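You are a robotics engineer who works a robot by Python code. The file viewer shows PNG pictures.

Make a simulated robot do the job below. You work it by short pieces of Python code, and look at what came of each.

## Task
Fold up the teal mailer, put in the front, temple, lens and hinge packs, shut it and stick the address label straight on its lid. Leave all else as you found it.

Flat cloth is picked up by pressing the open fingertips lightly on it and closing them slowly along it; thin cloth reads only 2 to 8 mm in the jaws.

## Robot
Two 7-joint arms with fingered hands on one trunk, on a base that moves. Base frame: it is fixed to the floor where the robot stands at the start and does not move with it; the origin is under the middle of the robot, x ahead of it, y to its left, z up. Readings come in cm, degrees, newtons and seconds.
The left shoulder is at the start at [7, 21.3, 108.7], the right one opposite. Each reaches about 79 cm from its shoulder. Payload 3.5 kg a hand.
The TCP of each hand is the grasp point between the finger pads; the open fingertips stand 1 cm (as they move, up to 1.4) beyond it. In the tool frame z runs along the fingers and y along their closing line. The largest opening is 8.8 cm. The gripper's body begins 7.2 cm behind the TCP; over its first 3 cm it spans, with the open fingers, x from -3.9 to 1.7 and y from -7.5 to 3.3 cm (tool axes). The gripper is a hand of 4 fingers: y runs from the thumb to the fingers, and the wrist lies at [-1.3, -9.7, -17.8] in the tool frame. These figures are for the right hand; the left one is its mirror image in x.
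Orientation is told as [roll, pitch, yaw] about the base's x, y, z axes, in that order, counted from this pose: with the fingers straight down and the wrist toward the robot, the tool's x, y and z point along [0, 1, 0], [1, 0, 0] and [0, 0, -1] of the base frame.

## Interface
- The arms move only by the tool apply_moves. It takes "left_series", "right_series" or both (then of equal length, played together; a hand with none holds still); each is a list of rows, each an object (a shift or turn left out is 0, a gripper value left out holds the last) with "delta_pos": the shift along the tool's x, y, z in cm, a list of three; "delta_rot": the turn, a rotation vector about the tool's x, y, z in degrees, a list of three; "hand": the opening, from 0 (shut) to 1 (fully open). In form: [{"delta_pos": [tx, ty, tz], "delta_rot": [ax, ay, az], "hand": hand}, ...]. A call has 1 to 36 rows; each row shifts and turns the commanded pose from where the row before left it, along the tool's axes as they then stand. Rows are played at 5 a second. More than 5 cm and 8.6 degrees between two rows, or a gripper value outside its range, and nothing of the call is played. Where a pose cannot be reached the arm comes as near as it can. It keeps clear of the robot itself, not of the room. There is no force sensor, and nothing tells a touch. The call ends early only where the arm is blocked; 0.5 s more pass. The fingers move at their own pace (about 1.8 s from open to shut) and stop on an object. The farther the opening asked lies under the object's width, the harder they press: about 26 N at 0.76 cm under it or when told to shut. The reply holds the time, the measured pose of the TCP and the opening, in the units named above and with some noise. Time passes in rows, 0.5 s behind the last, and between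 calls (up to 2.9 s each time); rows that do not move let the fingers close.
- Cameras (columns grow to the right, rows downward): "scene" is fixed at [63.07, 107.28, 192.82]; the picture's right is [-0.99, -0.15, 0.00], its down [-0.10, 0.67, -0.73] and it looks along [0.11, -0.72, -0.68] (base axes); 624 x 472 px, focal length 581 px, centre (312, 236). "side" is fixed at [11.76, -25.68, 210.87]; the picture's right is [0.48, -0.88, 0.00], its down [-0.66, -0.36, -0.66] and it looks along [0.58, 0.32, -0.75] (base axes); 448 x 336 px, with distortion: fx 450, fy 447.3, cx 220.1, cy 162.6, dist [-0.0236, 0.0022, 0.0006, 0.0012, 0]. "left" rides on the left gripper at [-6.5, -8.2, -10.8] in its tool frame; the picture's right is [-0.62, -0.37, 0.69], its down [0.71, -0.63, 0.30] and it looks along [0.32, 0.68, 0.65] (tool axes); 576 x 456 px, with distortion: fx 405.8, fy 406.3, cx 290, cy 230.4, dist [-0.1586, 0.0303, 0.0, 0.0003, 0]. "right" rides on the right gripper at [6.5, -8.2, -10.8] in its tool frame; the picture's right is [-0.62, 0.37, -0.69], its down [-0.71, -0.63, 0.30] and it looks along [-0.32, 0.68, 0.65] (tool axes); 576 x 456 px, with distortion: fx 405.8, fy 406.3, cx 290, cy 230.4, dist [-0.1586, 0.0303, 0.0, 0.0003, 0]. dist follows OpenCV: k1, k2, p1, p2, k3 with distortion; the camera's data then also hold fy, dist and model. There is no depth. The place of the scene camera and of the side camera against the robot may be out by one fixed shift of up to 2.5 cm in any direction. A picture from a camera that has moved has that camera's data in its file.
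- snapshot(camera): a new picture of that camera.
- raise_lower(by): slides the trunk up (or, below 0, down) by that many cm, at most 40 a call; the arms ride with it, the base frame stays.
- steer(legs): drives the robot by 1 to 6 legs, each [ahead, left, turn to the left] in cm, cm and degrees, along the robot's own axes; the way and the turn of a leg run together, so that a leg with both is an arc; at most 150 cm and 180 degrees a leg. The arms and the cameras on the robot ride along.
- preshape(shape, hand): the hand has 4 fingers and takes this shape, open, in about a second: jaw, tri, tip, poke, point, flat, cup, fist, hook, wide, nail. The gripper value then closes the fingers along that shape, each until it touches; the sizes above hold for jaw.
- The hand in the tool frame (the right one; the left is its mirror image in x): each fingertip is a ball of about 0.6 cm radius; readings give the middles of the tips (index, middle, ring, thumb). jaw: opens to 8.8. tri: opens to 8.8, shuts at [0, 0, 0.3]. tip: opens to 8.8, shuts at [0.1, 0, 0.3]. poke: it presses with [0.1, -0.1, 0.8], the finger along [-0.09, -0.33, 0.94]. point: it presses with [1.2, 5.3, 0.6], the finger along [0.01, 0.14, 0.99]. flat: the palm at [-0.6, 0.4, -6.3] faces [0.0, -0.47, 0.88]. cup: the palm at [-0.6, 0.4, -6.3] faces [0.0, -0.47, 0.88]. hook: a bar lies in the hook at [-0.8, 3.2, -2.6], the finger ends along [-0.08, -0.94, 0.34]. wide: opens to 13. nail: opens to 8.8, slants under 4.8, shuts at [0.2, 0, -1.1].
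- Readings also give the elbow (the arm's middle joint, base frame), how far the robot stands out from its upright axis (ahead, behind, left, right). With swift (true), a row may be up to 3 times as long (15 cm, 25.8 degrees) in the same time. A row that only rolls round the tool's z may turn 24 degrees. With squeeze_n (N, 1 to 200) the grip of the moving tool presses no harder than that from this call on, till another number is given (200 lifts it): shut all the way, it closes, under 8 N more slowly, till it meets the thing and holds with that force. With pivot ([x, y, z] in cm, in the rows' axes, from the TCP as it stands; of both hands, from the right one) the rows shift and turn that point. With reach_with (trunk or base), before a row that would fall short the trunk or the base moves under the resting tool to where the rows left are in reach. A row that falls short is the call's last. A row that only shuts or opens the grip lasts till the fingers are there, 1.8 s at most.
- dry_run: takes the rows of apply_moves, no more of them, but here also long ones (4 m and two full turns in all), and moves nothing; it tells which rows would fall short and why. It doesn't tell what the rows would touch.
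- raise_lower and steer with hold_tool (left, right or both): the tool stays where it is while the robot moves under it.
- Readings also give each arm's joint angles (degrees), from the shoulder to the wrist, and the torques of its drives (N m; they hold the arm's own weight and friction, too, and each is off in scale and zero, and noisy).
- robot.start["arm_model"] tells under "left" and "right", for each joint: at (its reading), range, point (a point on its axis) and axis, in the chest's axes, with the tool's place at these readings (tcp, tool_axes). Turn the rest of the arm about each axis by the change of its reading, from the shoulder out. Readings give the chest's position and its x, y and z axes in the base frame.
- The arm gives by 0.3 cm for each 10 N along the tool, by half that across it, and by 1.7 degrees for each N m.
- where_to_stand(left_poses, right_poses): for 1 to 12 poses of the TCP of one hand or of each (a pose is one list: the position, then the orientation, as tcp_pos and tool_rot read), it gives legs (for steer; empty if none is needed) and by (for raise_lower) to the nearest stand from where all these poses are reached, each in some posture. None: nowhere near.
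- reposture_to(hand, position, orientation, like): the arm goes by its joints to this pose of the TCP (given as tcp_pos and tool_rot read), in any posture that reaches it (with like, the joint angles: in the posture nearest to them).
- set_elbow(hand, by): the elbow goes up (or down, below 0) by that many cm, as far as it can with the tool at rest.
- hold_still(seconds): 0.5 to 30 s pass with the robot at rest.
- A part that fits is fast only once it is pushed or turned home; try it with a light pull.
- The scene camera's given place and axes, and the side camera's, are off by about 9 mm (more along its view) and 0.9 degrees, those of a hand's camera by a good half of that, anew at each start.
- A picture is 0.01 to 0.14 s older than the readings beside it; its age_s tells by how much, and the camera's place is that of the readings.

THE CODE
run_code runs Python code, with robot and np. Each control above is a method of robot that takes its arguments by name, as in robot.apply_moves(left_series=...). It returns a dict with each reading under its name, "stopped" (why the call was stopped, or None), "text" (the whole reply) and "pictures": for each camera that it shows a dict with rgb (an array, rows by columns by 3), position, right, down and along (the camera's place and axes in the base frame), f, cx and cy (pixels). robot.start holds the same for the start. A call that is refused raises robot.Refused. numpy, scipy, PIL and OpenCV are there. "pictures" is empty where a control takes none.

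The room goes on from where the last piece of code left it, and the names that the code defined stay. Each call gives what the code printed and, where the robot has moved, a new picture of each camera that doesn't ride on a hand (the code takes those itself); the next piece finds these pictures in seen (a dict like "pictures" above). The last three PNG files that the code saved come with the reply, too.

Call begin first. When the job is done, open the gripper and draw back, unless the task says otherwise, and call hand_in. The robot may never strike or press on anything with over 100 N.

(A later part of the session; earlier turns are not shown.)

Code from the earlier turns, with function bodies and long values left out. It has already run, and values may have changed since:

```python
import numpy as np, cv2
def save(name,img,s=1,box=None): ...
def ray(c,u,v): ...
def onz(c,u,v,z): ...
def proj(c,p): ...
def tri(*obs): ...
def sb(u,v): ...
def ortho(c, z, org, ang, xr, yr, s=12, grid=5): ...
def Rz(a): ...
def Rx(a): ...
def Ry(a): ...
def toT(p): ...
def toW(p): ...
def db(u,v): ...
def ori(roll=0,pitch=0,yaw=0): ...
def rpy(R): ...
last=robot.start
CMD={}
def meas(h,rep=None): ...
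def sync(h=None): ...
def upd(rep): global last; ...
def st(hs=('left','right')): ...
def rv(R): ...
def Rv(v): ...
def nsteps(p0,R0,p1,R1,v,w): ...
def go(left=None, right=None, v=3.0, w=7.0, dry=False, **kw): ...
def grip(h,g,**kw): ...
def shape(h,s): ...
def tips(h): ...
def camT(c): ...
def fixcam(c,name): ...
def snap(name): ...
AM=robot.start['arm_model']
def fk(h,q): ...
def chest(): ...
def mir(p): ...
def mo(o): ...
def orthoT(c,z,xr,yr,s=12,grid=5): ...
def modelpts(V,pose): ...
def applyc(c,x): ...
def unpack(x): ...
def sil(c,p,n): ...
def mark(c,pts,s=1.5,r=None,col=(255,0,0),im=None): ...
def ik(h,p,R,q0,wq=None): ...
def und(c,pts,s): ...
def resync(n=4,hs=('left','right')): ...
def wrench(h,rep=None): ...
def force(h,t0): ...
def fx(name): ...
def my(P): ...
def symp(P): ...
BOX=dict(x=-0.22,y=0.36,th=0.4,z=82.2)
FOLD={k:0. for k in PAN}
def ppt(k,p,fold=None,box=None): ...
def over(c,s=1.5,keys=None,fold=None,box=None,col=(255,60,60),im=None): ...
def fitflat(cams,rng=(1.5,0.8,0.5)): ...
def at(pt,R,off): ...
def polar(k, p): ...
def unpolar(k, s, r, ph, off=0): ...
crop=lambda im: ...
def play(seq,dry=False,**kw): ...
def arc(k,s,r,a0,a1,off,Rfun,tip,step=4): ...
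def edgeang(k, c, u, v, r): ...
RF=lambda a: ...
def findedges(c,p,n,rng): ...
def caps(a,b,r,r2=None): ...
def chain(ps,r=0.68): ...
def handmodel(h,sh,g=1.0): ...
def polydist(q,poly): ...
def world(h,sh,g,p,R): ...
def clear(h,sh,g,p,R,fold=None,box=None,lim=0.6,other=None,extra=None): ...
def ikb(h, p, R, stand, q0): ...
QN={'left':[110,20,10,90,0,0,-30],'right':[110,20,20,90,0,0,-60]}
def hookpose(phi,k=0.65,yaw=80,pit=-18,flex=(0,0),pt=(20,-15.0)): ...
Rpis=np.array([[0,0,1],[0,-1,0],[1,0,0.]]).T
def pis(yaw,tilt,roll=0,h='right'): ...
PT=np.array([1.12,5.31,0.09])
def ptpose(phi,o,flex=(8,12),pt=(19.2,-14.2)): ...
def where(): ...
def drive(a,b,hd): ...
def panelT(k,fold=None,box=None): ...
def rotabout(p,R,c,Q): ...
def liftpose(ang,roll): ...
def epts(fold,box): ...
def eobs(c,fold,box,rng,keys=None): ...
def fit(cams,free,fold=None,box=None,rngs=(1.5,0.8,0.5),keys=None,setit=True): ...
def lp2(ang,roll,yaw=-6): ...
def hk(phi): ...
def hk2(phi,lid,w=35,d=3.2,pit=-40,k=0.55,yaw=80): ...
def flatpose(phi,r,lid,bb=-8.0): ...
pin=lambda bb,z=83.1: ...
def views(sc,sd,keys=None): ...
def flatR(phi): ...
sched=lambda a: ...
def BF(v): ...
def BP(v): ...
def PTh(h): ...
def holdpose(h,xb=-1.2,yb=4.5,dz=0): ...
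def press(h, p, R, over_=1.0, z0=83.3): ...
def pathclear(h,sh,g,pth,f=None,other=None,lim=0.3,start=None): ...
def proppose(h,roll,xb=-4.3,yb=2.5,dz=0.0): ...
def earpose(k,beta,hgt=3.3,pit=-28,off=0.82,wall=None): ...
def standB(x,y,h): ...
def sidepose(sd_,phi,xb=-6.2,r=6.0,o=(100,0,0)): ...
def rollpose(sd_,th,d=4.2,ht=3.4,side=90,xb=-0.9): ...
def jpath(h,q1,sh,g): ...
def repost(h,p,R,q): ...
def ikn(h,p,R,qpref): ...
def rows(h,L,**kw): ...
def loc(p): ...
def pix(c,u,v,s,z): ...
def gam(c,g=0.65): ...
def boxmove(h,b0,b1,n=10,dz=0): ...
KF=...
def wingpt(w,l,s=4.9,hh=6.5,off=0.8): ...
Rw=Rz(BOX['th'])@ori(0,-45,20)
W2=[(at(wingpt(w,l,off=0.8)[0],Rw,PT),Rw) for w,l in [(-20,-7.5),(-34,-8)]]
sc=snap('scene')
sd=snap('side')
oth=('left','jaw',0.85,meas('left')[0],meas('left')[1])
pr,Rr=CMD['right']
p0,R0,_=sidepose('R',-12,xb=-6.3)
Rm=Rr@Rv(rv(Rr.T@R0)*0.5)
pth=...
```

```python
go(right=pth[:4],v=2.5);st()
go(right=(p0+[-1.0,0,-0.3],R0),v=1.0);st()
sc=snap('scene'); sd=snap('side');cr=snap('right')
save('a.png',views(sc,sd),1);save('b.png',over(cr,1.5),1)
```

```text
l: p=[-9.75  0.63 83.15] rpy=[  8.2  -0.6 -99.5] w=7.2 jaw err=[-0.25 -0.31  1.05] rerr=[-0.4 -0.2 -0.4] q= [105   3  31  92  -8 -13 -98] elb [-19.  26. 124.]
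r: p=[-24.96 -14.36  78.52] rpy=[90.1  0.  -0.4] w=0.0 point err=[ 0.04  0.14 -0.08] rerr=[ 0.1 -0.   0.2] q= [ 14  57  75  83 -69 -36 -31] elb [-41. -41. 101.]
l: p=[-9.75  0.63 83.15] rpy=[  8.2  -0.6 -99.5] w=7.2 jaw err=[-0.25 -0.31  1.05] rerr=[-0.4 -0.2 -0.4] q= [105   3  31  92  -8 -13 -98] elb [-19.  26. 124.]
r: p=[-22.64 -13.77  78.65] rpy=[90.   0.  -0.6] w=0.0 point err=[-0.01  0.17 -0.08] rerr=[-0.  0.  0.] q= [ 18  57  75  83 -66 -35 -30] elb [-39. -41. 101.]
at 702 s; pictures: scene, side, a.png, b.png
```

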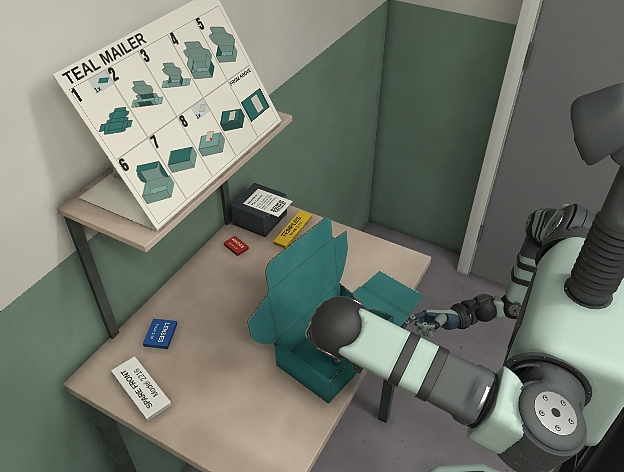

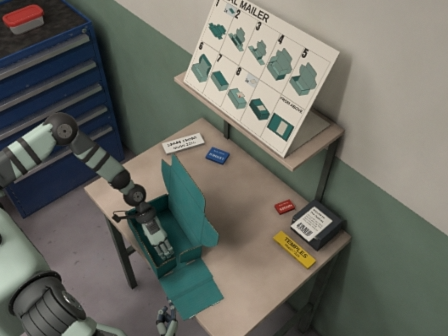

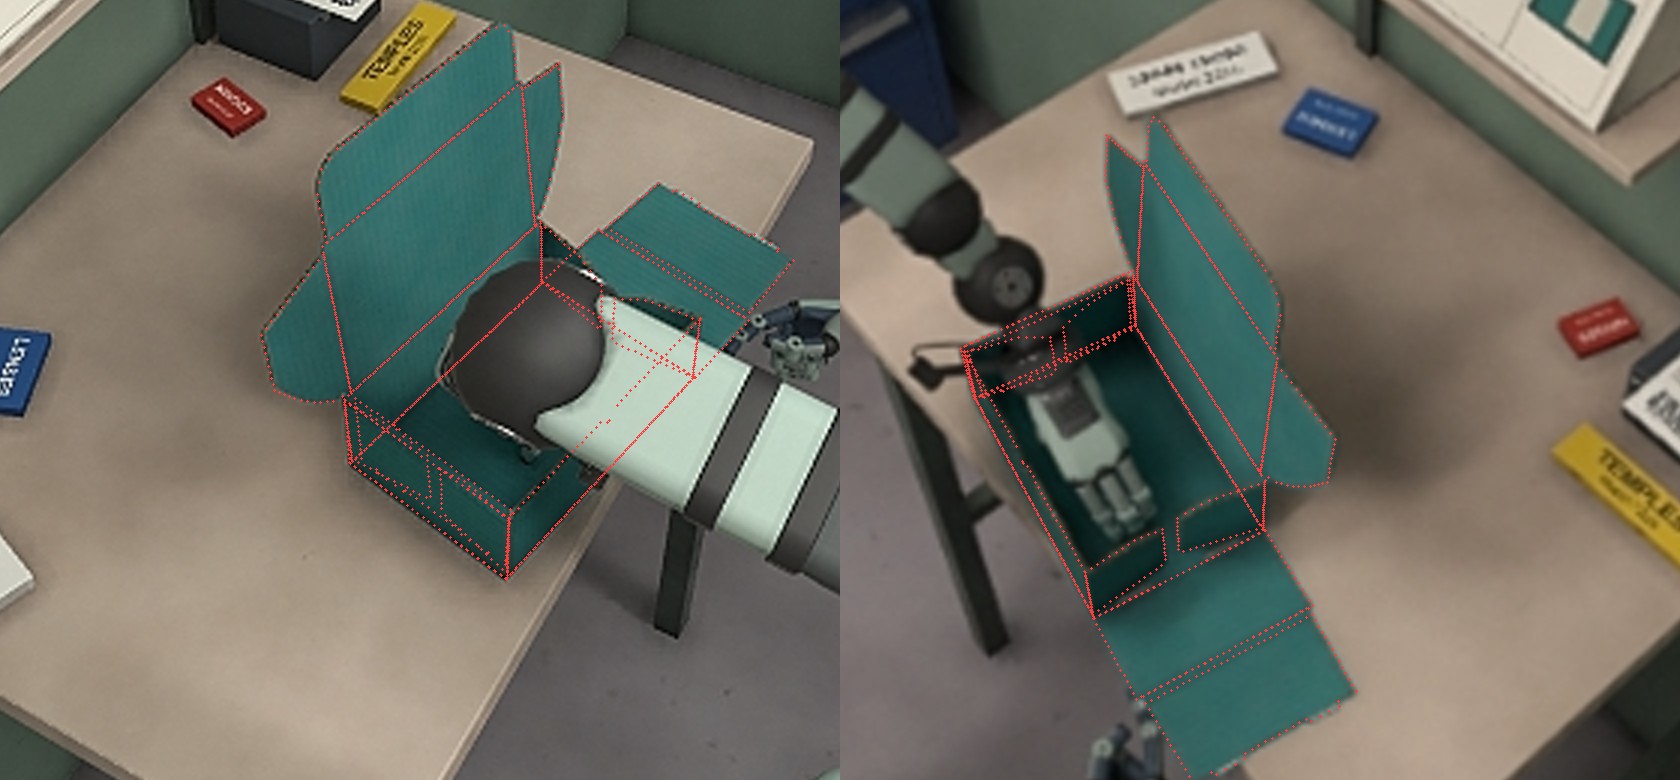

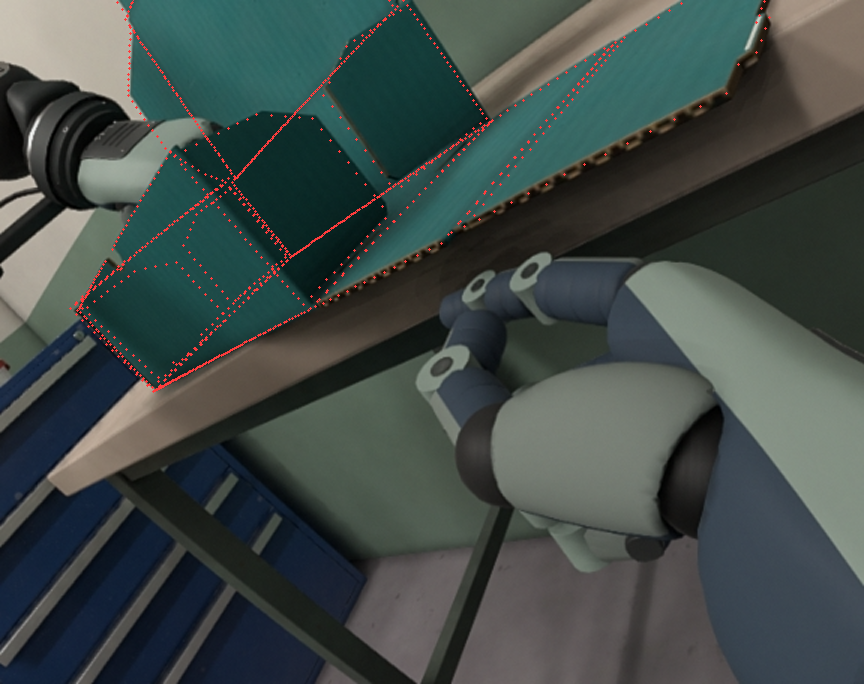

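```python
S=[sidepose('R',ph,xb=-6.3)[:2] for ph in (-12,0,10,20,30,40,45)]
print(go(right=S,dry=True)[:60])
go(right=S,v=0.8);st()
FOLD['sR']=45
sc=snap('scene'); sd=snap('side');cr=snap('right')
save('a.png',views(sc,sd),1);save('b.png',over(cr,1.5),1)
```

```text
every row is in reach
right fingertips at the last pose, as 
l: p=[-9.75  0.62 83.14] rpy=[  8.2  -0.7 -99.5] w=7.2 jaw err=[-0.25 -0.32  1.04] rerr=[-0.4 -0.1 -0.4] q= [105   3  31  92  -8 -13 -98] elb [-19.  26. 124.]
r: p=[-21.33 -13.18  84.74] rpy=[84.6  0.5 -0.9] w=0.0 point err=[ 0.13  0.01 -0.02] rerr=[ 0.2  0.5 -0.3] q= [ 28  71  72 107 -52 -26 -44] elb [-39. -45. 108.]
at 705 s; pictures: scene, side, a.png, b.png
```

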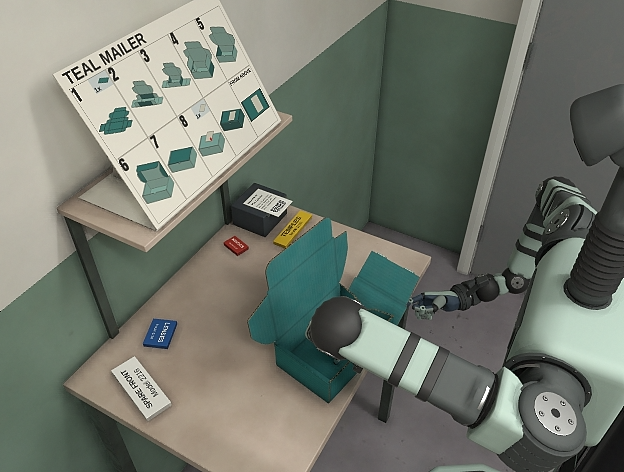

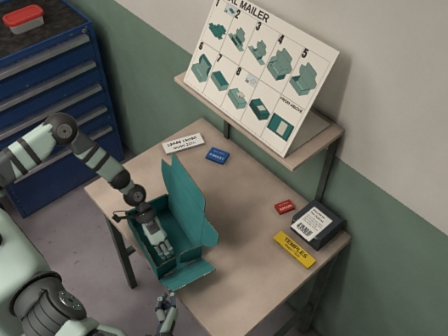

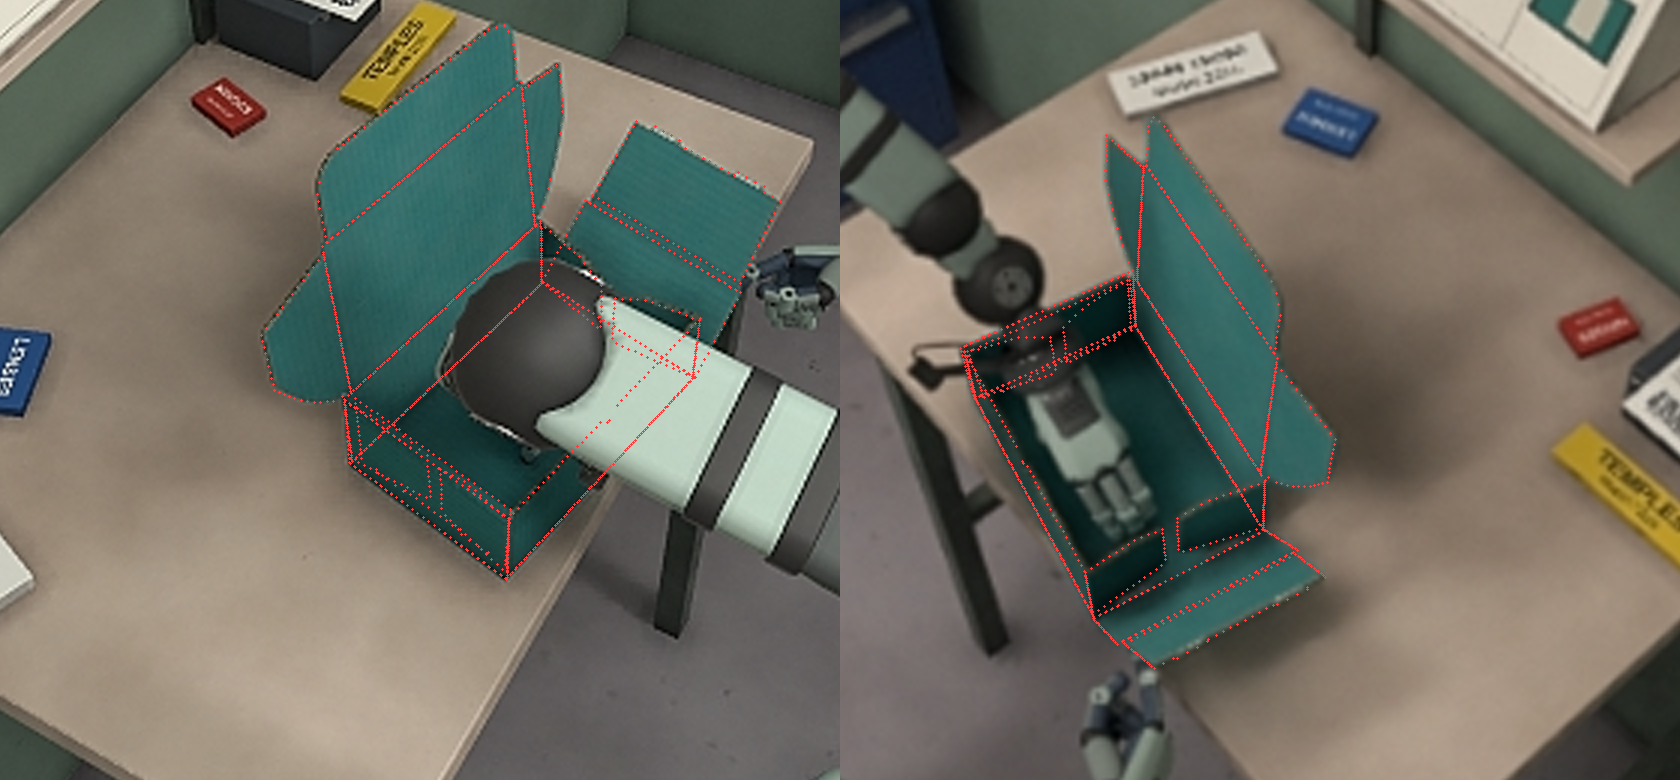

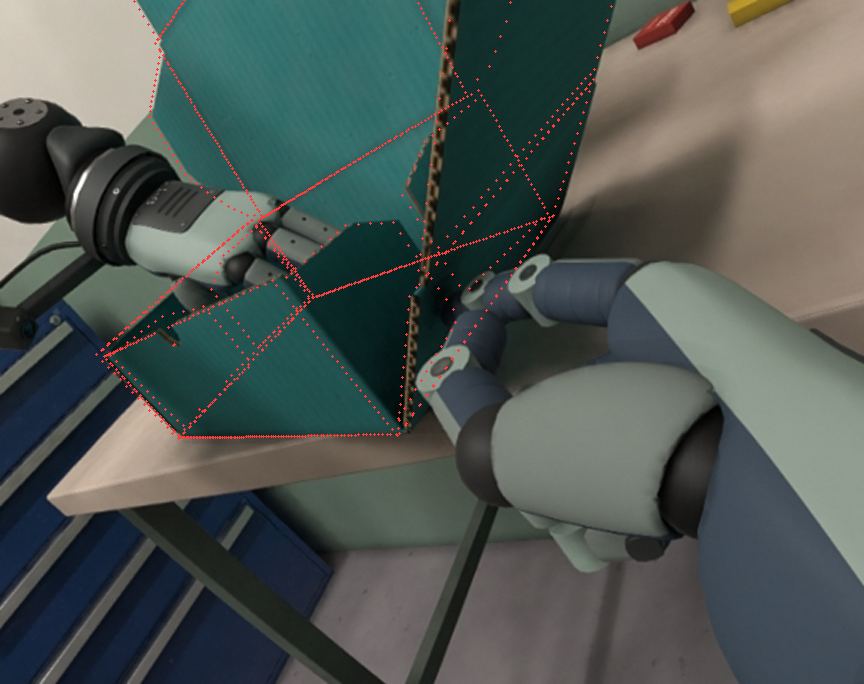

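```python
S=[sidepose('R',ph,xb=x_)[:2] for ph,x_ in ((55,-6.2),(65,-6.1),(75,-6.0),(82,-6.0),(89,-6.0))]
go(right=S,v=0.7);st()
upd(robot.hold_still(seconds=25))
FOLD['sR']=88
sc=snap('scene'); sd=snap('side');cr=snap('right')
fit([sc,sd,cr],['x','y','th','sR','lid','B'],keys=KF+['F'])
save('a.png',views(sc,sd),1);save('b.png',over(cr,1.5),1)
```

```text
l: p=[-9.75  0.62 83.14] rpy=[  8.2  -0.7 -99.5] w=7.2 jaw err=[-0.25 -0.32  1.04] rerr=[-0.4 -0.1 -0.4] q= [105   3  31  92  -8 -13 -98] elb [-19.  26. 124.]
r: p=[-20.28  -9.45  87.27] rpy=[82.3 -0.1 -0.9] w=0.0 point err=[0.17 0.   0.18] rerr=[ 0.3 -0.1 -0.3] q= [ 34  72  71 117 -45 -17 -50] elb [-38. -45. 109.]
fit {'x': '-6.96~0.0', 'y': '1.80~0.0', 'th': '-10.55~0.1', 'sR': '90.61~0.4', 'lid': '-2.68~0.8', 'B': '85.76~0.6'} [153, 134, 91] 0.35
at 732 s; pictures: scene, side, a.png, b.png
```

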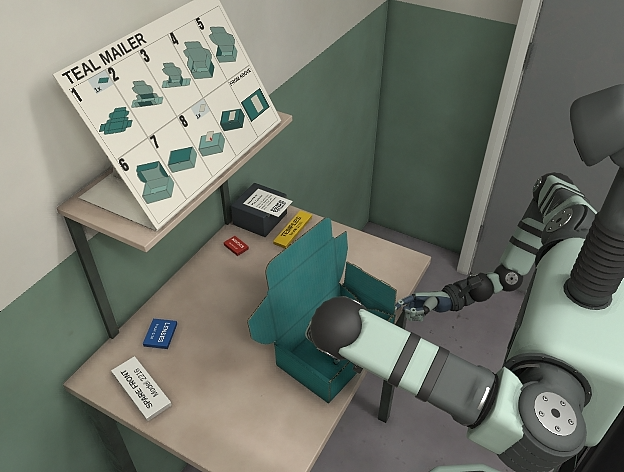

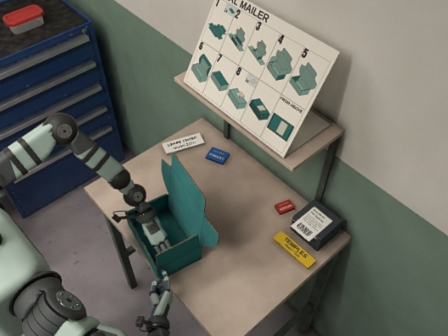

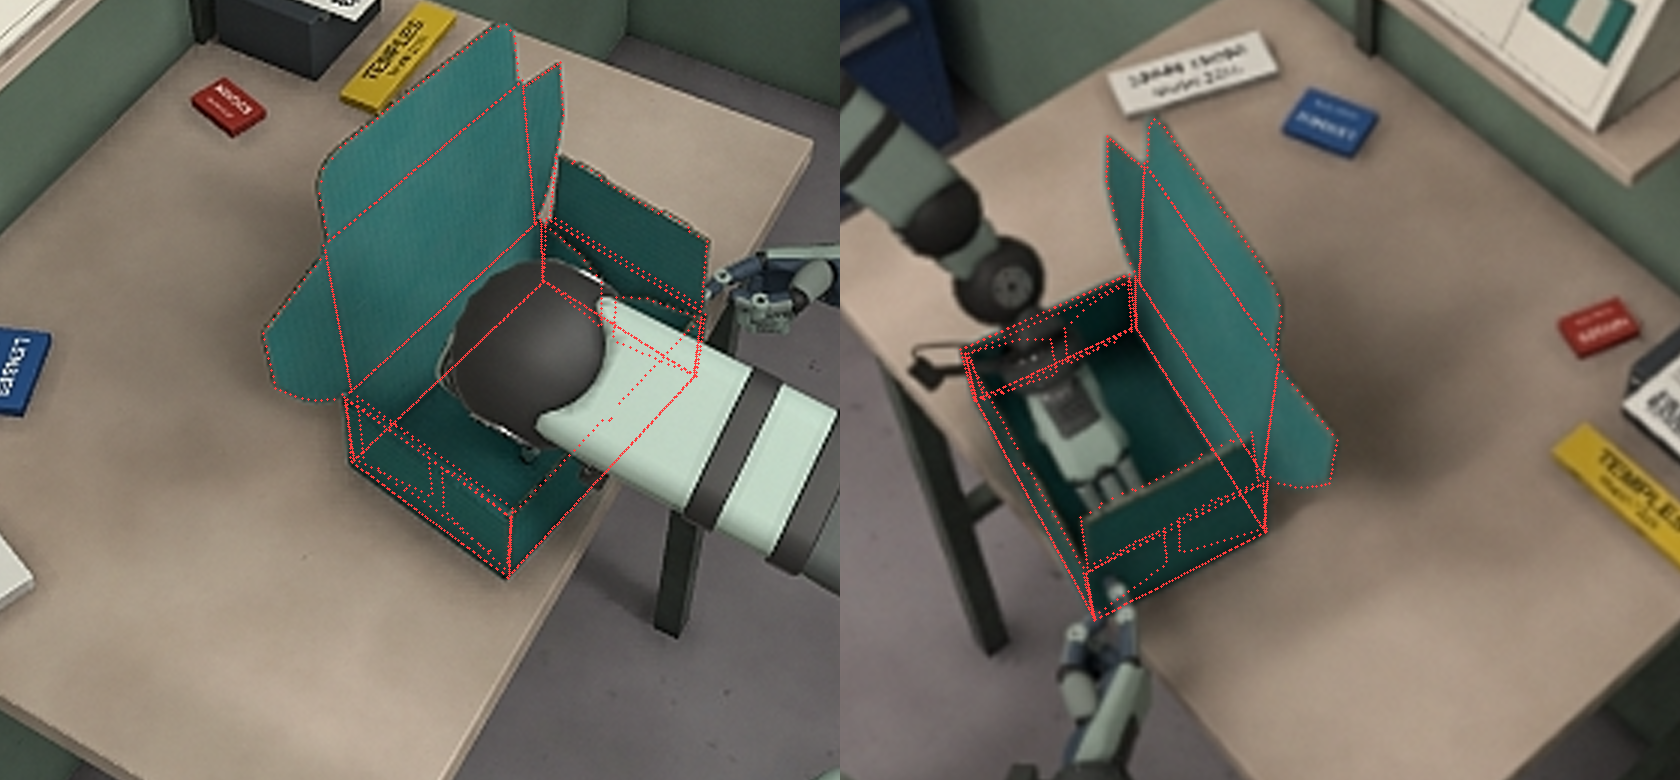

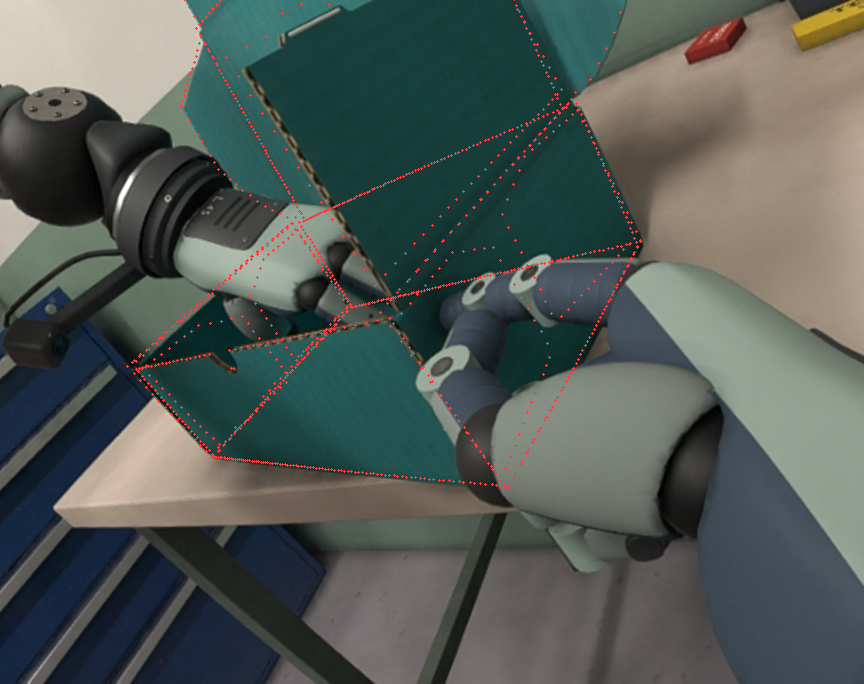

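```python
BOX.update(x=-6.93,y=1.92,th=-10.6);FOLD.update(B=86.5,lid=-3.5)
S=[sidepose('R',ph,xb=-6.0)[:2] for ph in (80,70,60,50)]
go(right=S,v=1.0)
p,R=CMD['right']
go(right=(p+[-4,-3,0],R),v=2)
sc=snap('scene'); sd=snap('side');cr=snap('right')
FOLD['sR']=65
fit([sc,sd],['x','y','th','sR'],keys=KF+['F'],rngs=(2.5,1.5,0.8,0.5))
save('a.png',views(sc,sd),1);st()
ph_,Rh_=proppose('left',8,xb=-2.2,yb=4.0)
oth=('left','jaw',0.65,np.r_[ph_[:2],83.3],Rh_)
print('hold',clear(*oth,lim=1.2))
for th_,side in [(0,50),(0,65),(0,80),(0,90),(25,90),(50,90),(75,90),(90,90),(110,90),(130,90),(150,90),(170,90),(180,90)]:
    p,R,g,f=rollpose('R',th_,side=side)
    q,e=ikn('right',p,R,QN['right'])
    print(th_,side,p.round(1),np.round(rpy(R)),round(g,2),q.round(),round(e,2),clear('right','jaw',g,p,R,f,other=oth,lim=0.7))
```

```text
fit {'x': '-6.90~0.0', 'y': '1.98~0.0', 'th': '-10.68~0.1', 'sR': '67.84~0.6'} [171, 88] 0.24
l: p=[-9.74  0.62 83.14] rpy=[  8.3  -0.7 -99.5] w=7.21 jaw err=[-0.24 -0.31  1.04] rerr=[-0.5 -0.2 -0.4] q= [105   3  31  92  -8 -13 -98] elb [-19.  26. 124.]
r: p=[-24.87 -15.89  85.34] rpy=[83.8  0.2 -0.8] w=8.08 point err=[0.23 0.11 0.17] rerr=[ 0.2  0.2 -0.2] q= [ 27  76  66 109 -57 -31 -45] elb [-41. -46. 110.]
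hold index/base:0.1 index/table:0.2 middle/base:0.2 thumb/base:0.2 middle/table:0.3 thumb/table:0.3 ring/base:0.7 ring/table:0.8
0 50 [-12.1 -20.5  88.1] [ -0. -53.  79.] 0.81 [ 67.  61.  42.  72. -75. -55. -81.] 0.03 middle/iR:-0.1 index/iR:0.1 ring/iR:0.1
0 65 [-11.6 -17.9  90. ] [ -0. -53.  79.] 0.81 [ 79.  61.  32.  82. -69. -50. -87.] 0.02 middle/iR:0.0 index/iR:0.1 ring/iR:0.2
0 80 [-11.  -14.9  91.2] [ -0. -53.  79.] 0.81 [ 86.  59.  28.  88. -64. -46. -92.] 0.01 middle/iR:-0.0 index/iR:0.1 ring/iR:0.2
0 90 [-10.6 -12.8  91.5] [ -0. -53.  79.] 0.81 [ 87.  57.  27.  91. -62. -42. -94.] 0.01 middle/iR:-0.0 index/iR:0.1 ring/iR:0.2
25 90 [-10.2 -10.8  91.4] [ -0. -53.  79.] 0.81 [ 87.  54.  27.  92. -61. -39. -95.] 0.01 index/iR:0.0 middle/iR:-0.0 ring/iR:0.3
50 90 [-9.9 -9.1 90.6] [ -0. -53.  79.] 0.81 [ 85.  51.  28.  91. -62. -37. -95.] 0.01 middle/iR:-0.1 index/iR:0.0 ring/iR:0.2
75 90 [-9.7 -7.8 89. ] [ -0. -53.  79.] 0.81 [ 82.  48.  30.  88. -63. -35. -95.] 0.01 middle/iR:-0.1 index/iR:0.0 thumb/sR:0.0 ring/iR:0.2
90 90 [-9.6 -7.6 88.5] [  0. -45.  79.] 0.74 [ 90.  48.  24.  94. -54. -31. -99.] 0.01 middle/iR:-0.1 index/iR:0.0 thumb/sR:0.0 ring/iR:0.2
110 90 [-9.6 -7.5 87.8] [  0. -35.  79.] 0.64 [  99.   46.   19.  100.  -43.  -25. -102.] 0.01 index/iR:0.0 middle/iR:-0.0 thumb/sR:0.0 ring/iR:0.1
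130 90 [-9.6 -7.7 87. ] [  0. -25.  79.] 0.51 [ 107.   42.   16.  104.  -33.  -20. -101.] 0.01 index/iR:0.0 middle/iR:-0.0 thumb/sR:0.0 ring/iR:0.1
150 90 [-9.7 -8.1 86.4] [  0. -15.  79.] 0.36 [113.  37.  14. 107. -25. -15. -99.] 0.01 index/iR:0.0 middle/iR:-0.0 thumb/sR:0.0 ring/iR:0.1
170 90 [-9.8 -8.7 86. ] [ 0. -5. 79.] 0.21 [117.  31.  13. 109. -17. -12. -94.] 0.01 index/iR:0.0 middle/iR:0.0 ring/iR:0.0 thumb/sR:0.0 ring/eBR:0.1 index/eFR:0.2 middle/eFR:0.2 middle/eBR:0.3
180 90 [-9.9 -9.  85.8] [ 0.  0. 79.] 0.12 [119.  27.  13. 110. -13. -11. -92.] 0.0 ring/eBR:-0.6 index/eFR:-0.5 middle/eFR:-0.2 index/iR:0.0 middle/eBR:-0.0 middle/iR:0.0 ring/iR:0.0 thumb/sR:0.0
at 735 s; pictures: scene, side, a.png
```

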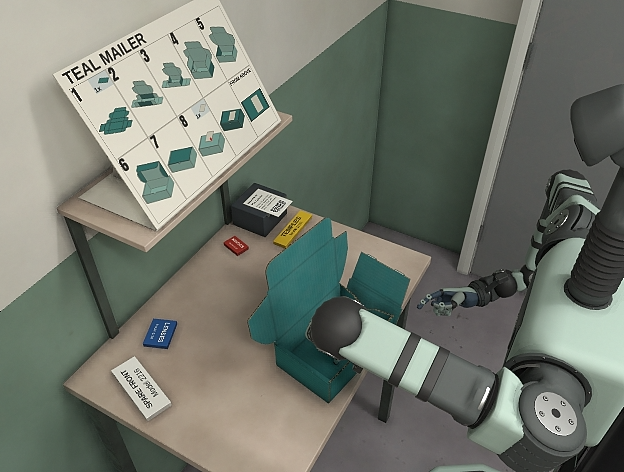

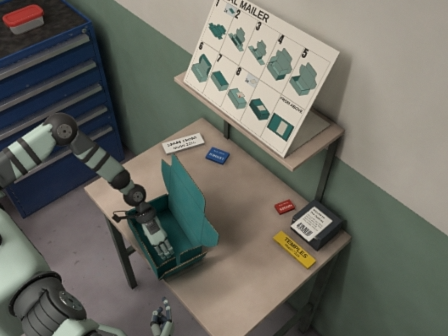

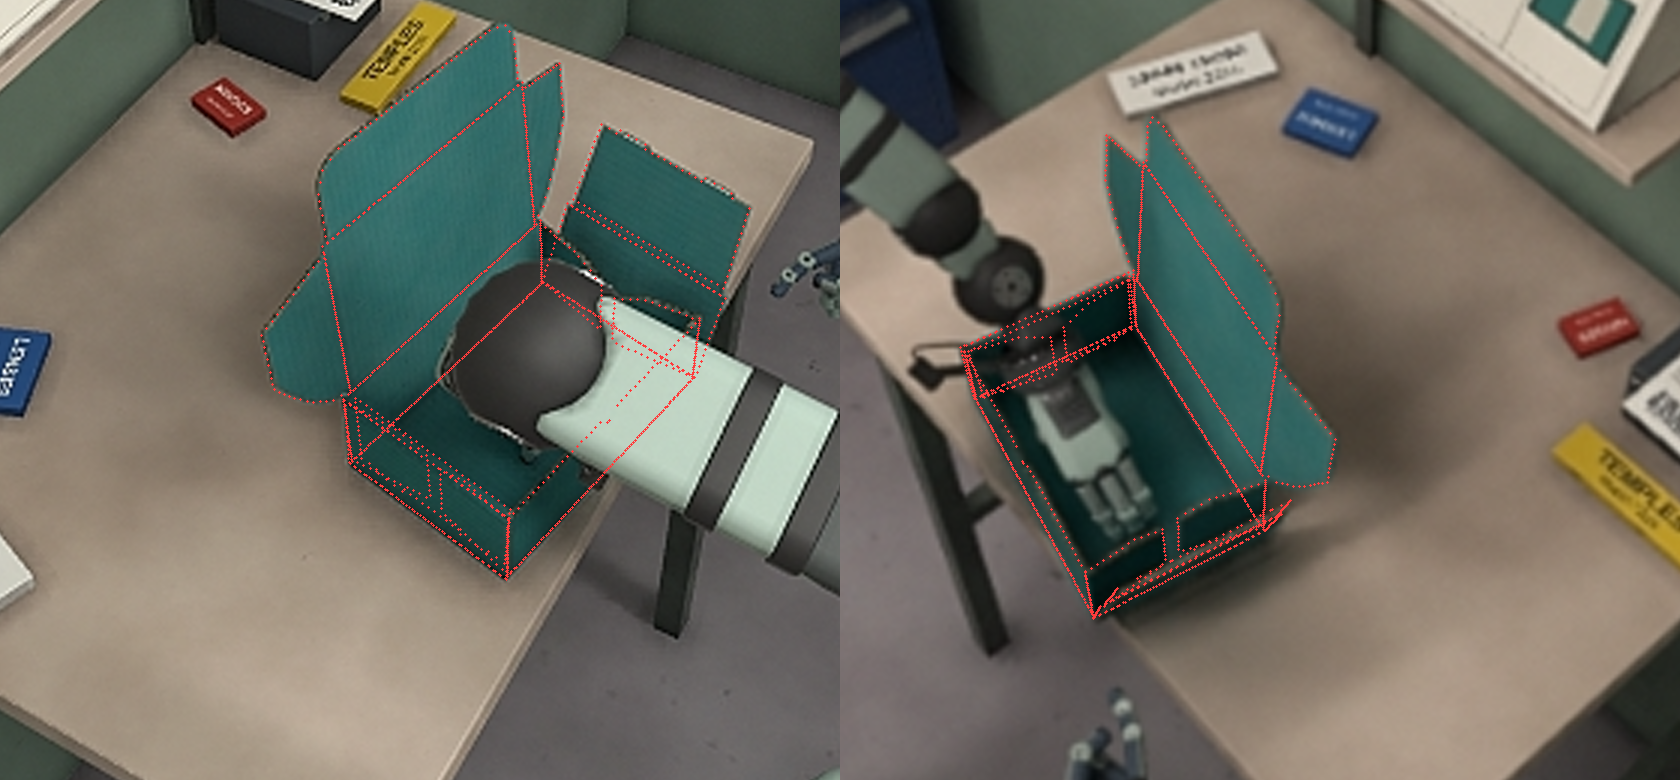

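```python
p,R=CMD['left']
go(left=(np.r_[p[:2],85.0],R),v=0.8)
ph_,Rh_=proppose('left',8,xb=-2.2,yb=4.0)
go(left=(np.r_[ph_[:2],85.0],Rh_,0.65),v=1.5)
press('left',ph_,Rh_,over_=1.3)
shape('right','jaw')
p,R,g,f=rollpose('R',0,side=55)
pr,Rr=CMD['right']
pth=[(np.array([-22,-24,89.]),Rr@Rv(rv(Rr.T@R)*0.5),g),(p+BF([-1,-3,1]),R,g),(p,R,g)]
print(pathclear('right','jaw',g,pth,other=oth,lim=0.8));t=go(right=pth,dry=True);print(t[:200])
if t.startswith('every'): go(right=pth,v=2.5)
sc=snap('scene'); sd=snap('side');cr=snap('right')
fit([sc,sd],['x','y','th','sR'],keys=KF+['F'])
save('a.png',views(sc,sd),1);save('b.png',over(cr,1.5),1);st()
```

```text
[]
every row is in reach
right fingertips at the last pose, as now bent (base frame): [[58.2, 11.7, 92.7], [59.5, 10.9, 92.3], [60.7, 9.9, 92.5], [55.7, 6.3, 84.9]]
fit {'x': '-6.90~0.0', 'y': '1.97~0.0', 'th': '-10.65~0.1', 'sR': '66.94~1.2'} [148, 96] 0.26
l: p=[-8.46  6.05 83.22] rpy=[  8.2  -0.9 -99.2] w=5.34 jaw err=[-0.14 -0.27  1.31] rerr=[-0.6 -0.1 -0.5] q= [ 107    9   26   93  -12  -16 -102] elb [-20.  29. 124.]
r: p=[-11.9  -19.54  88.81] rpy=[ -0.2 -52.7  79.5] w=7.26 jaw err=[0.   0.12 0.03] rerr=[ 0.2 -0.2  0. ] q= [  60   70   66   84  -44  -62 -102] elb [-34. -44. 111.]
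at 744 s; pictures: scene, side, a.png, b.png
```

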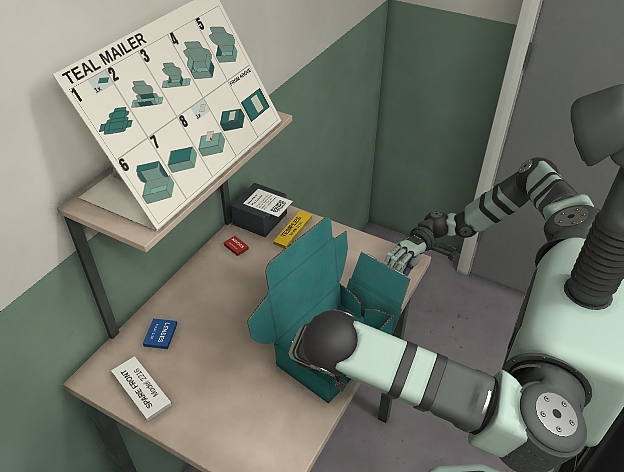

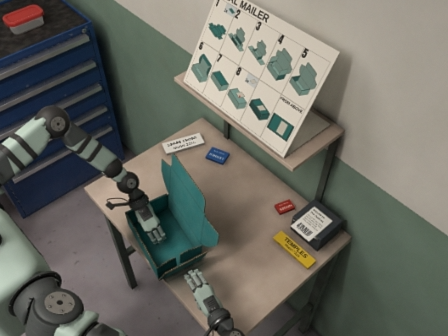

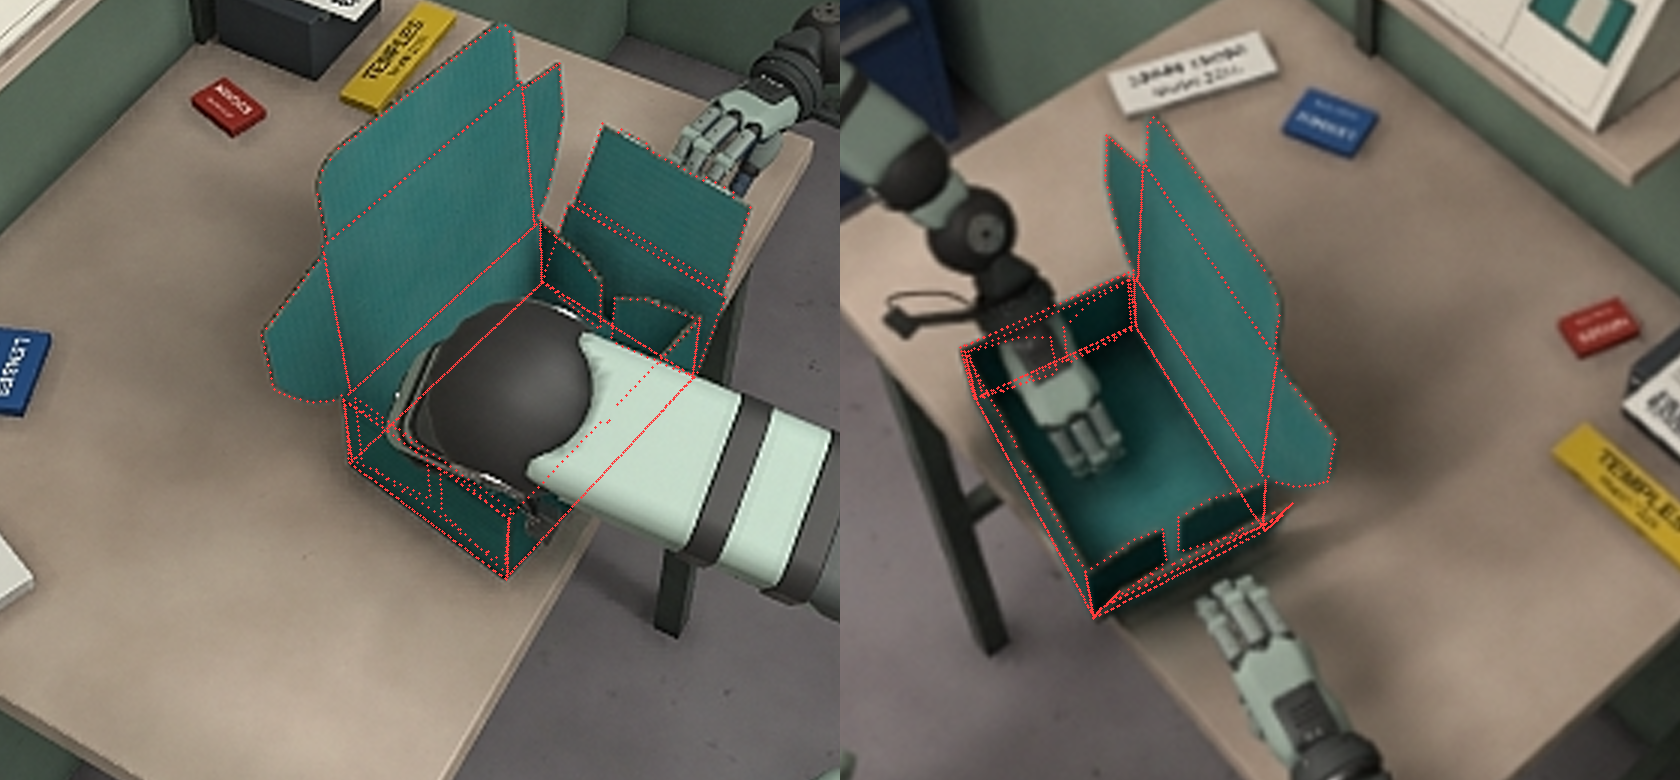

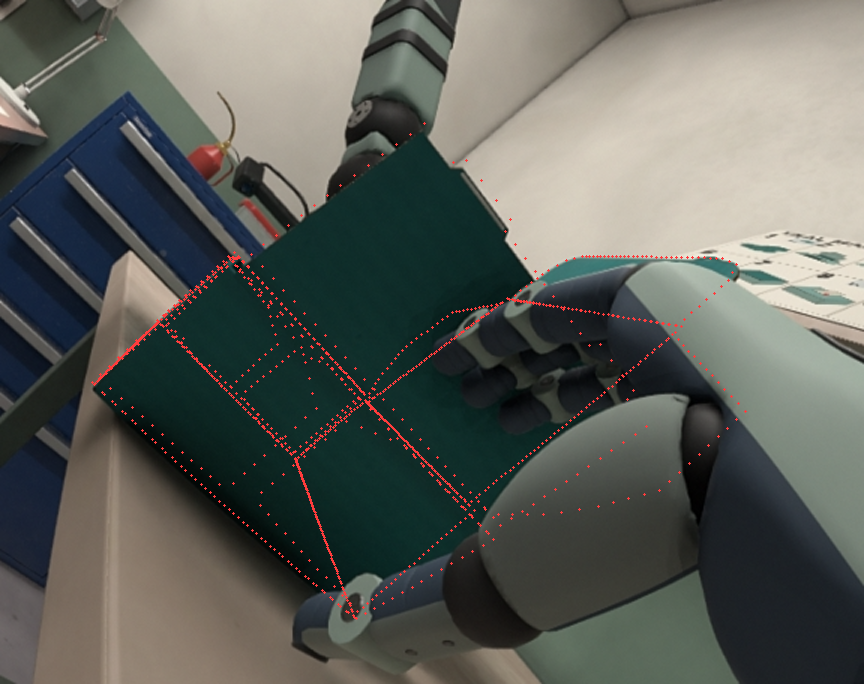

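```python
S=[rollpose('R',t_,side=s_)[:2] for t_,s_ in [(0,65),(0,75),(0,83),(0,90),(15,90),(30,90),(45,90),(60,90),(75,90)]]
print(go(right=S,dry=True)[:60])
go(right=S,v=0.9)
FOLD.update(sR=90,pR=37.5,iR=37.5)
sc=snap('scene'); sd=snap('side');cr=snap('right')
fit([sc,sd],['x','y','th','sR','pR','iR'],keys=KF+['F','pR'])
save('a.png',views(sc,sd),1);save('b.png',over(cr,1.5),1);st()
```

```text
every row is in reach
right fingertips at the last pose, as 
fit {'x': '-6.87~0.0', 'y': '1.92~0.0', 'th': '-10.51~0.1', 'sR': '90.85~0.6', 'pR': '35.99~7.6', 'iR': '37.40~15.0'} [153, 125] 0.23
l: p=[-8.46  5.85 83.23] rpy=[  8.2  -0.9 -99.2] w=5.37 jaw err=[-0.14 -0.47  1.32] rerr=[-0.6 -0.1 -0.5] q= [ 106    9   26   93  -12  -16 -102] elb [-19.  29. 124.]
r: p=[-9.69 -7.88 89.28] rpy=[ -0.3 -52.9  79.6] w=7.28 jaw err=[-0.03 -0.05  0.23] rerr=[ 0.4 -0.3  0. ] q= [  65   60   64   94  -32  -44 -111] elb [-30. -41. 111.]
at 749 s; pictures: scene, side, a.png, b.png
```

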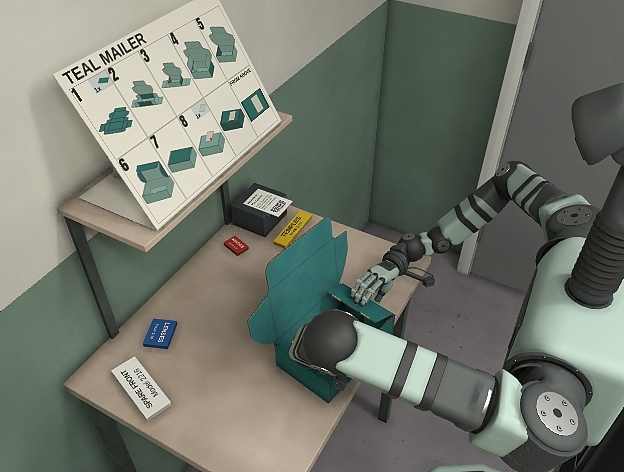

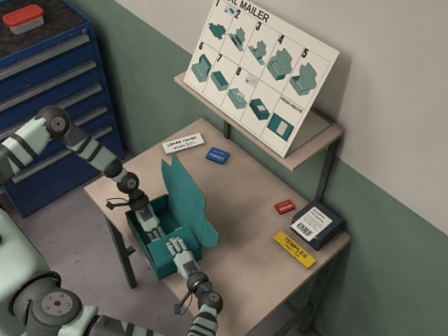

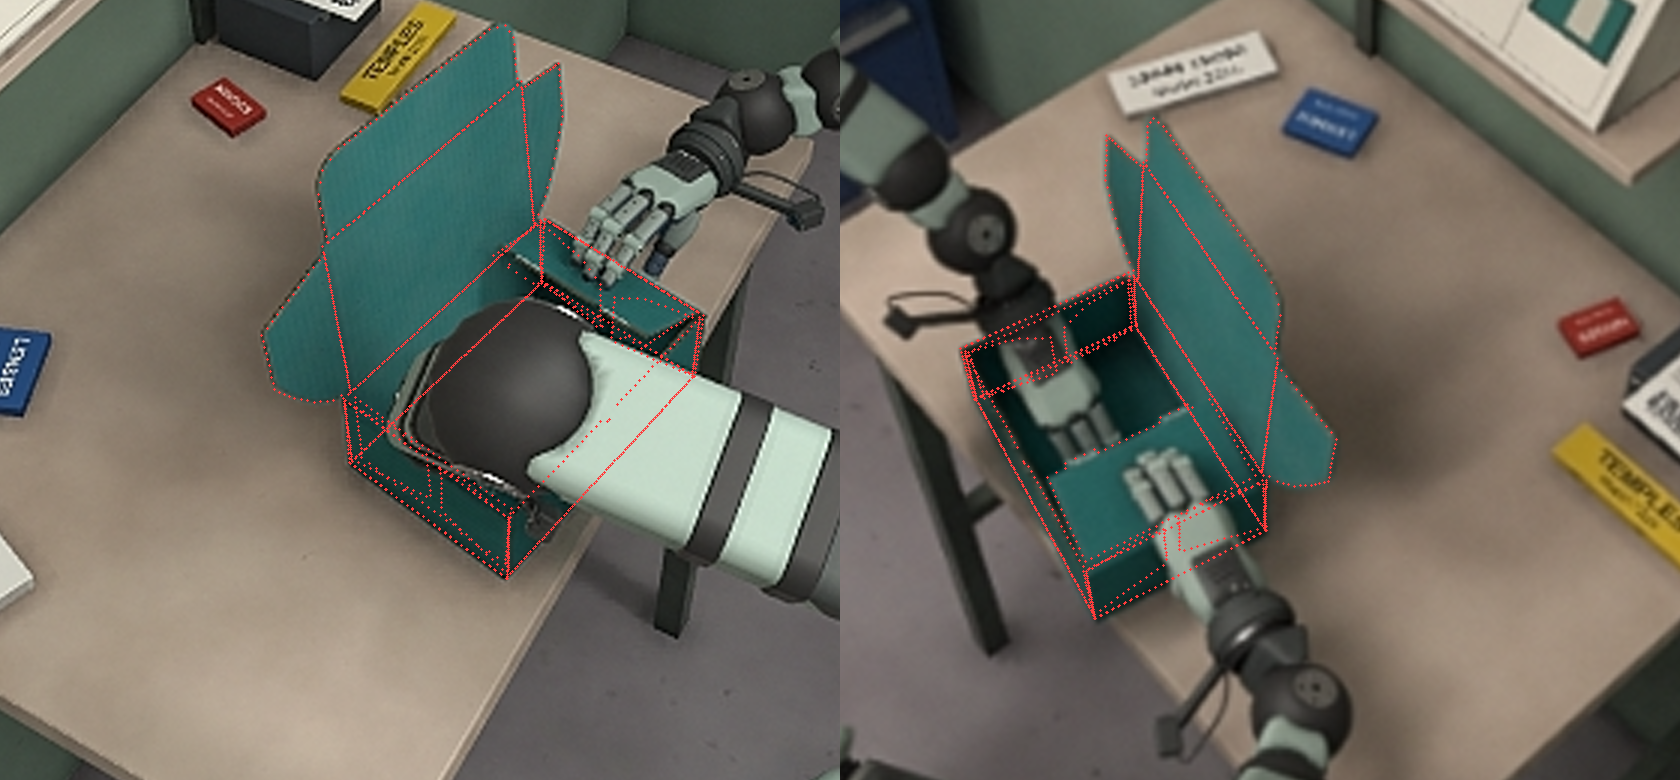

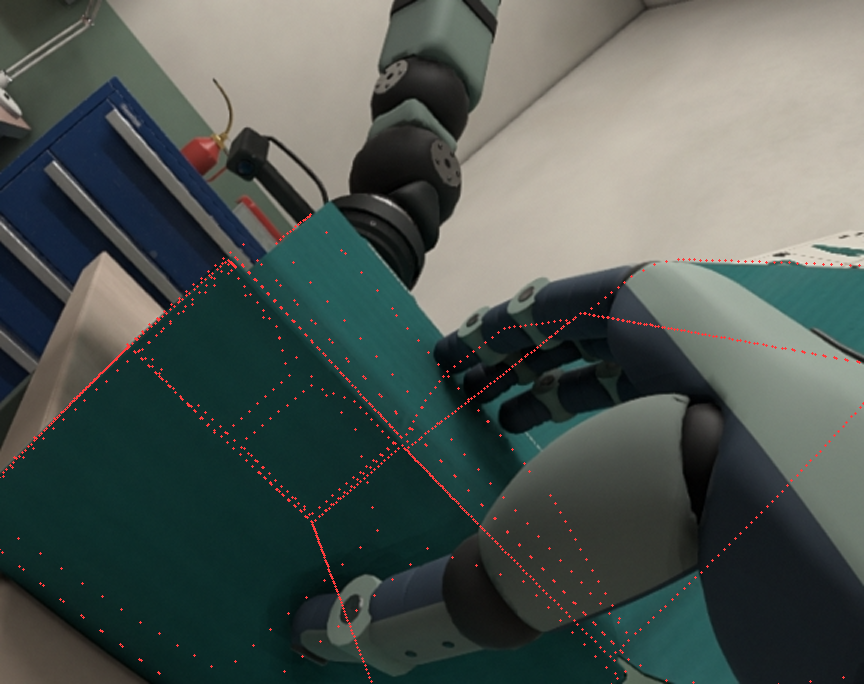

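```python
BOX.update(x=-6.88,y=1.95,th=-10.55)
L=[rollpose('R',t_)[:3] for t_ in np.arange(78,131,4)]
rows('right',L,squeeze_n=200)
FOLD.update(sR=90,pR=65,iR=65)
sc=snap('scene'); sd=snap('side');cr=snap('right');cl=snap('left')
save('a.png',views(sc,sd),1);save('b.png',np.hstack([over(cr,1.5),over(cl,1.5)]),1);st()
```

```text
l: p=[-8.45  5.87 83.23] rpy=[  8.3  -0.9 -99.2] w=5.34 jaw err=[-0.13 -0.44  1.32] rerr=[-0.7 -0.2 -0.5] q= [ 107    9   26   94  -11  -16 -102] elb [-20.  29. 124.]
r: p=[-9.56 -7.71 87.21] rpy=[ -0.1 -25.2  79.7] w=4.87 jaw err=[0.04 0.   0.18] rerr=[ 0.2 -0.1  0.2] q= [  91   60   53  107    0  -23 -116] elb [-27. -41. 117.]
at 752 s; pictures: scene, side, a.png, b.png
```

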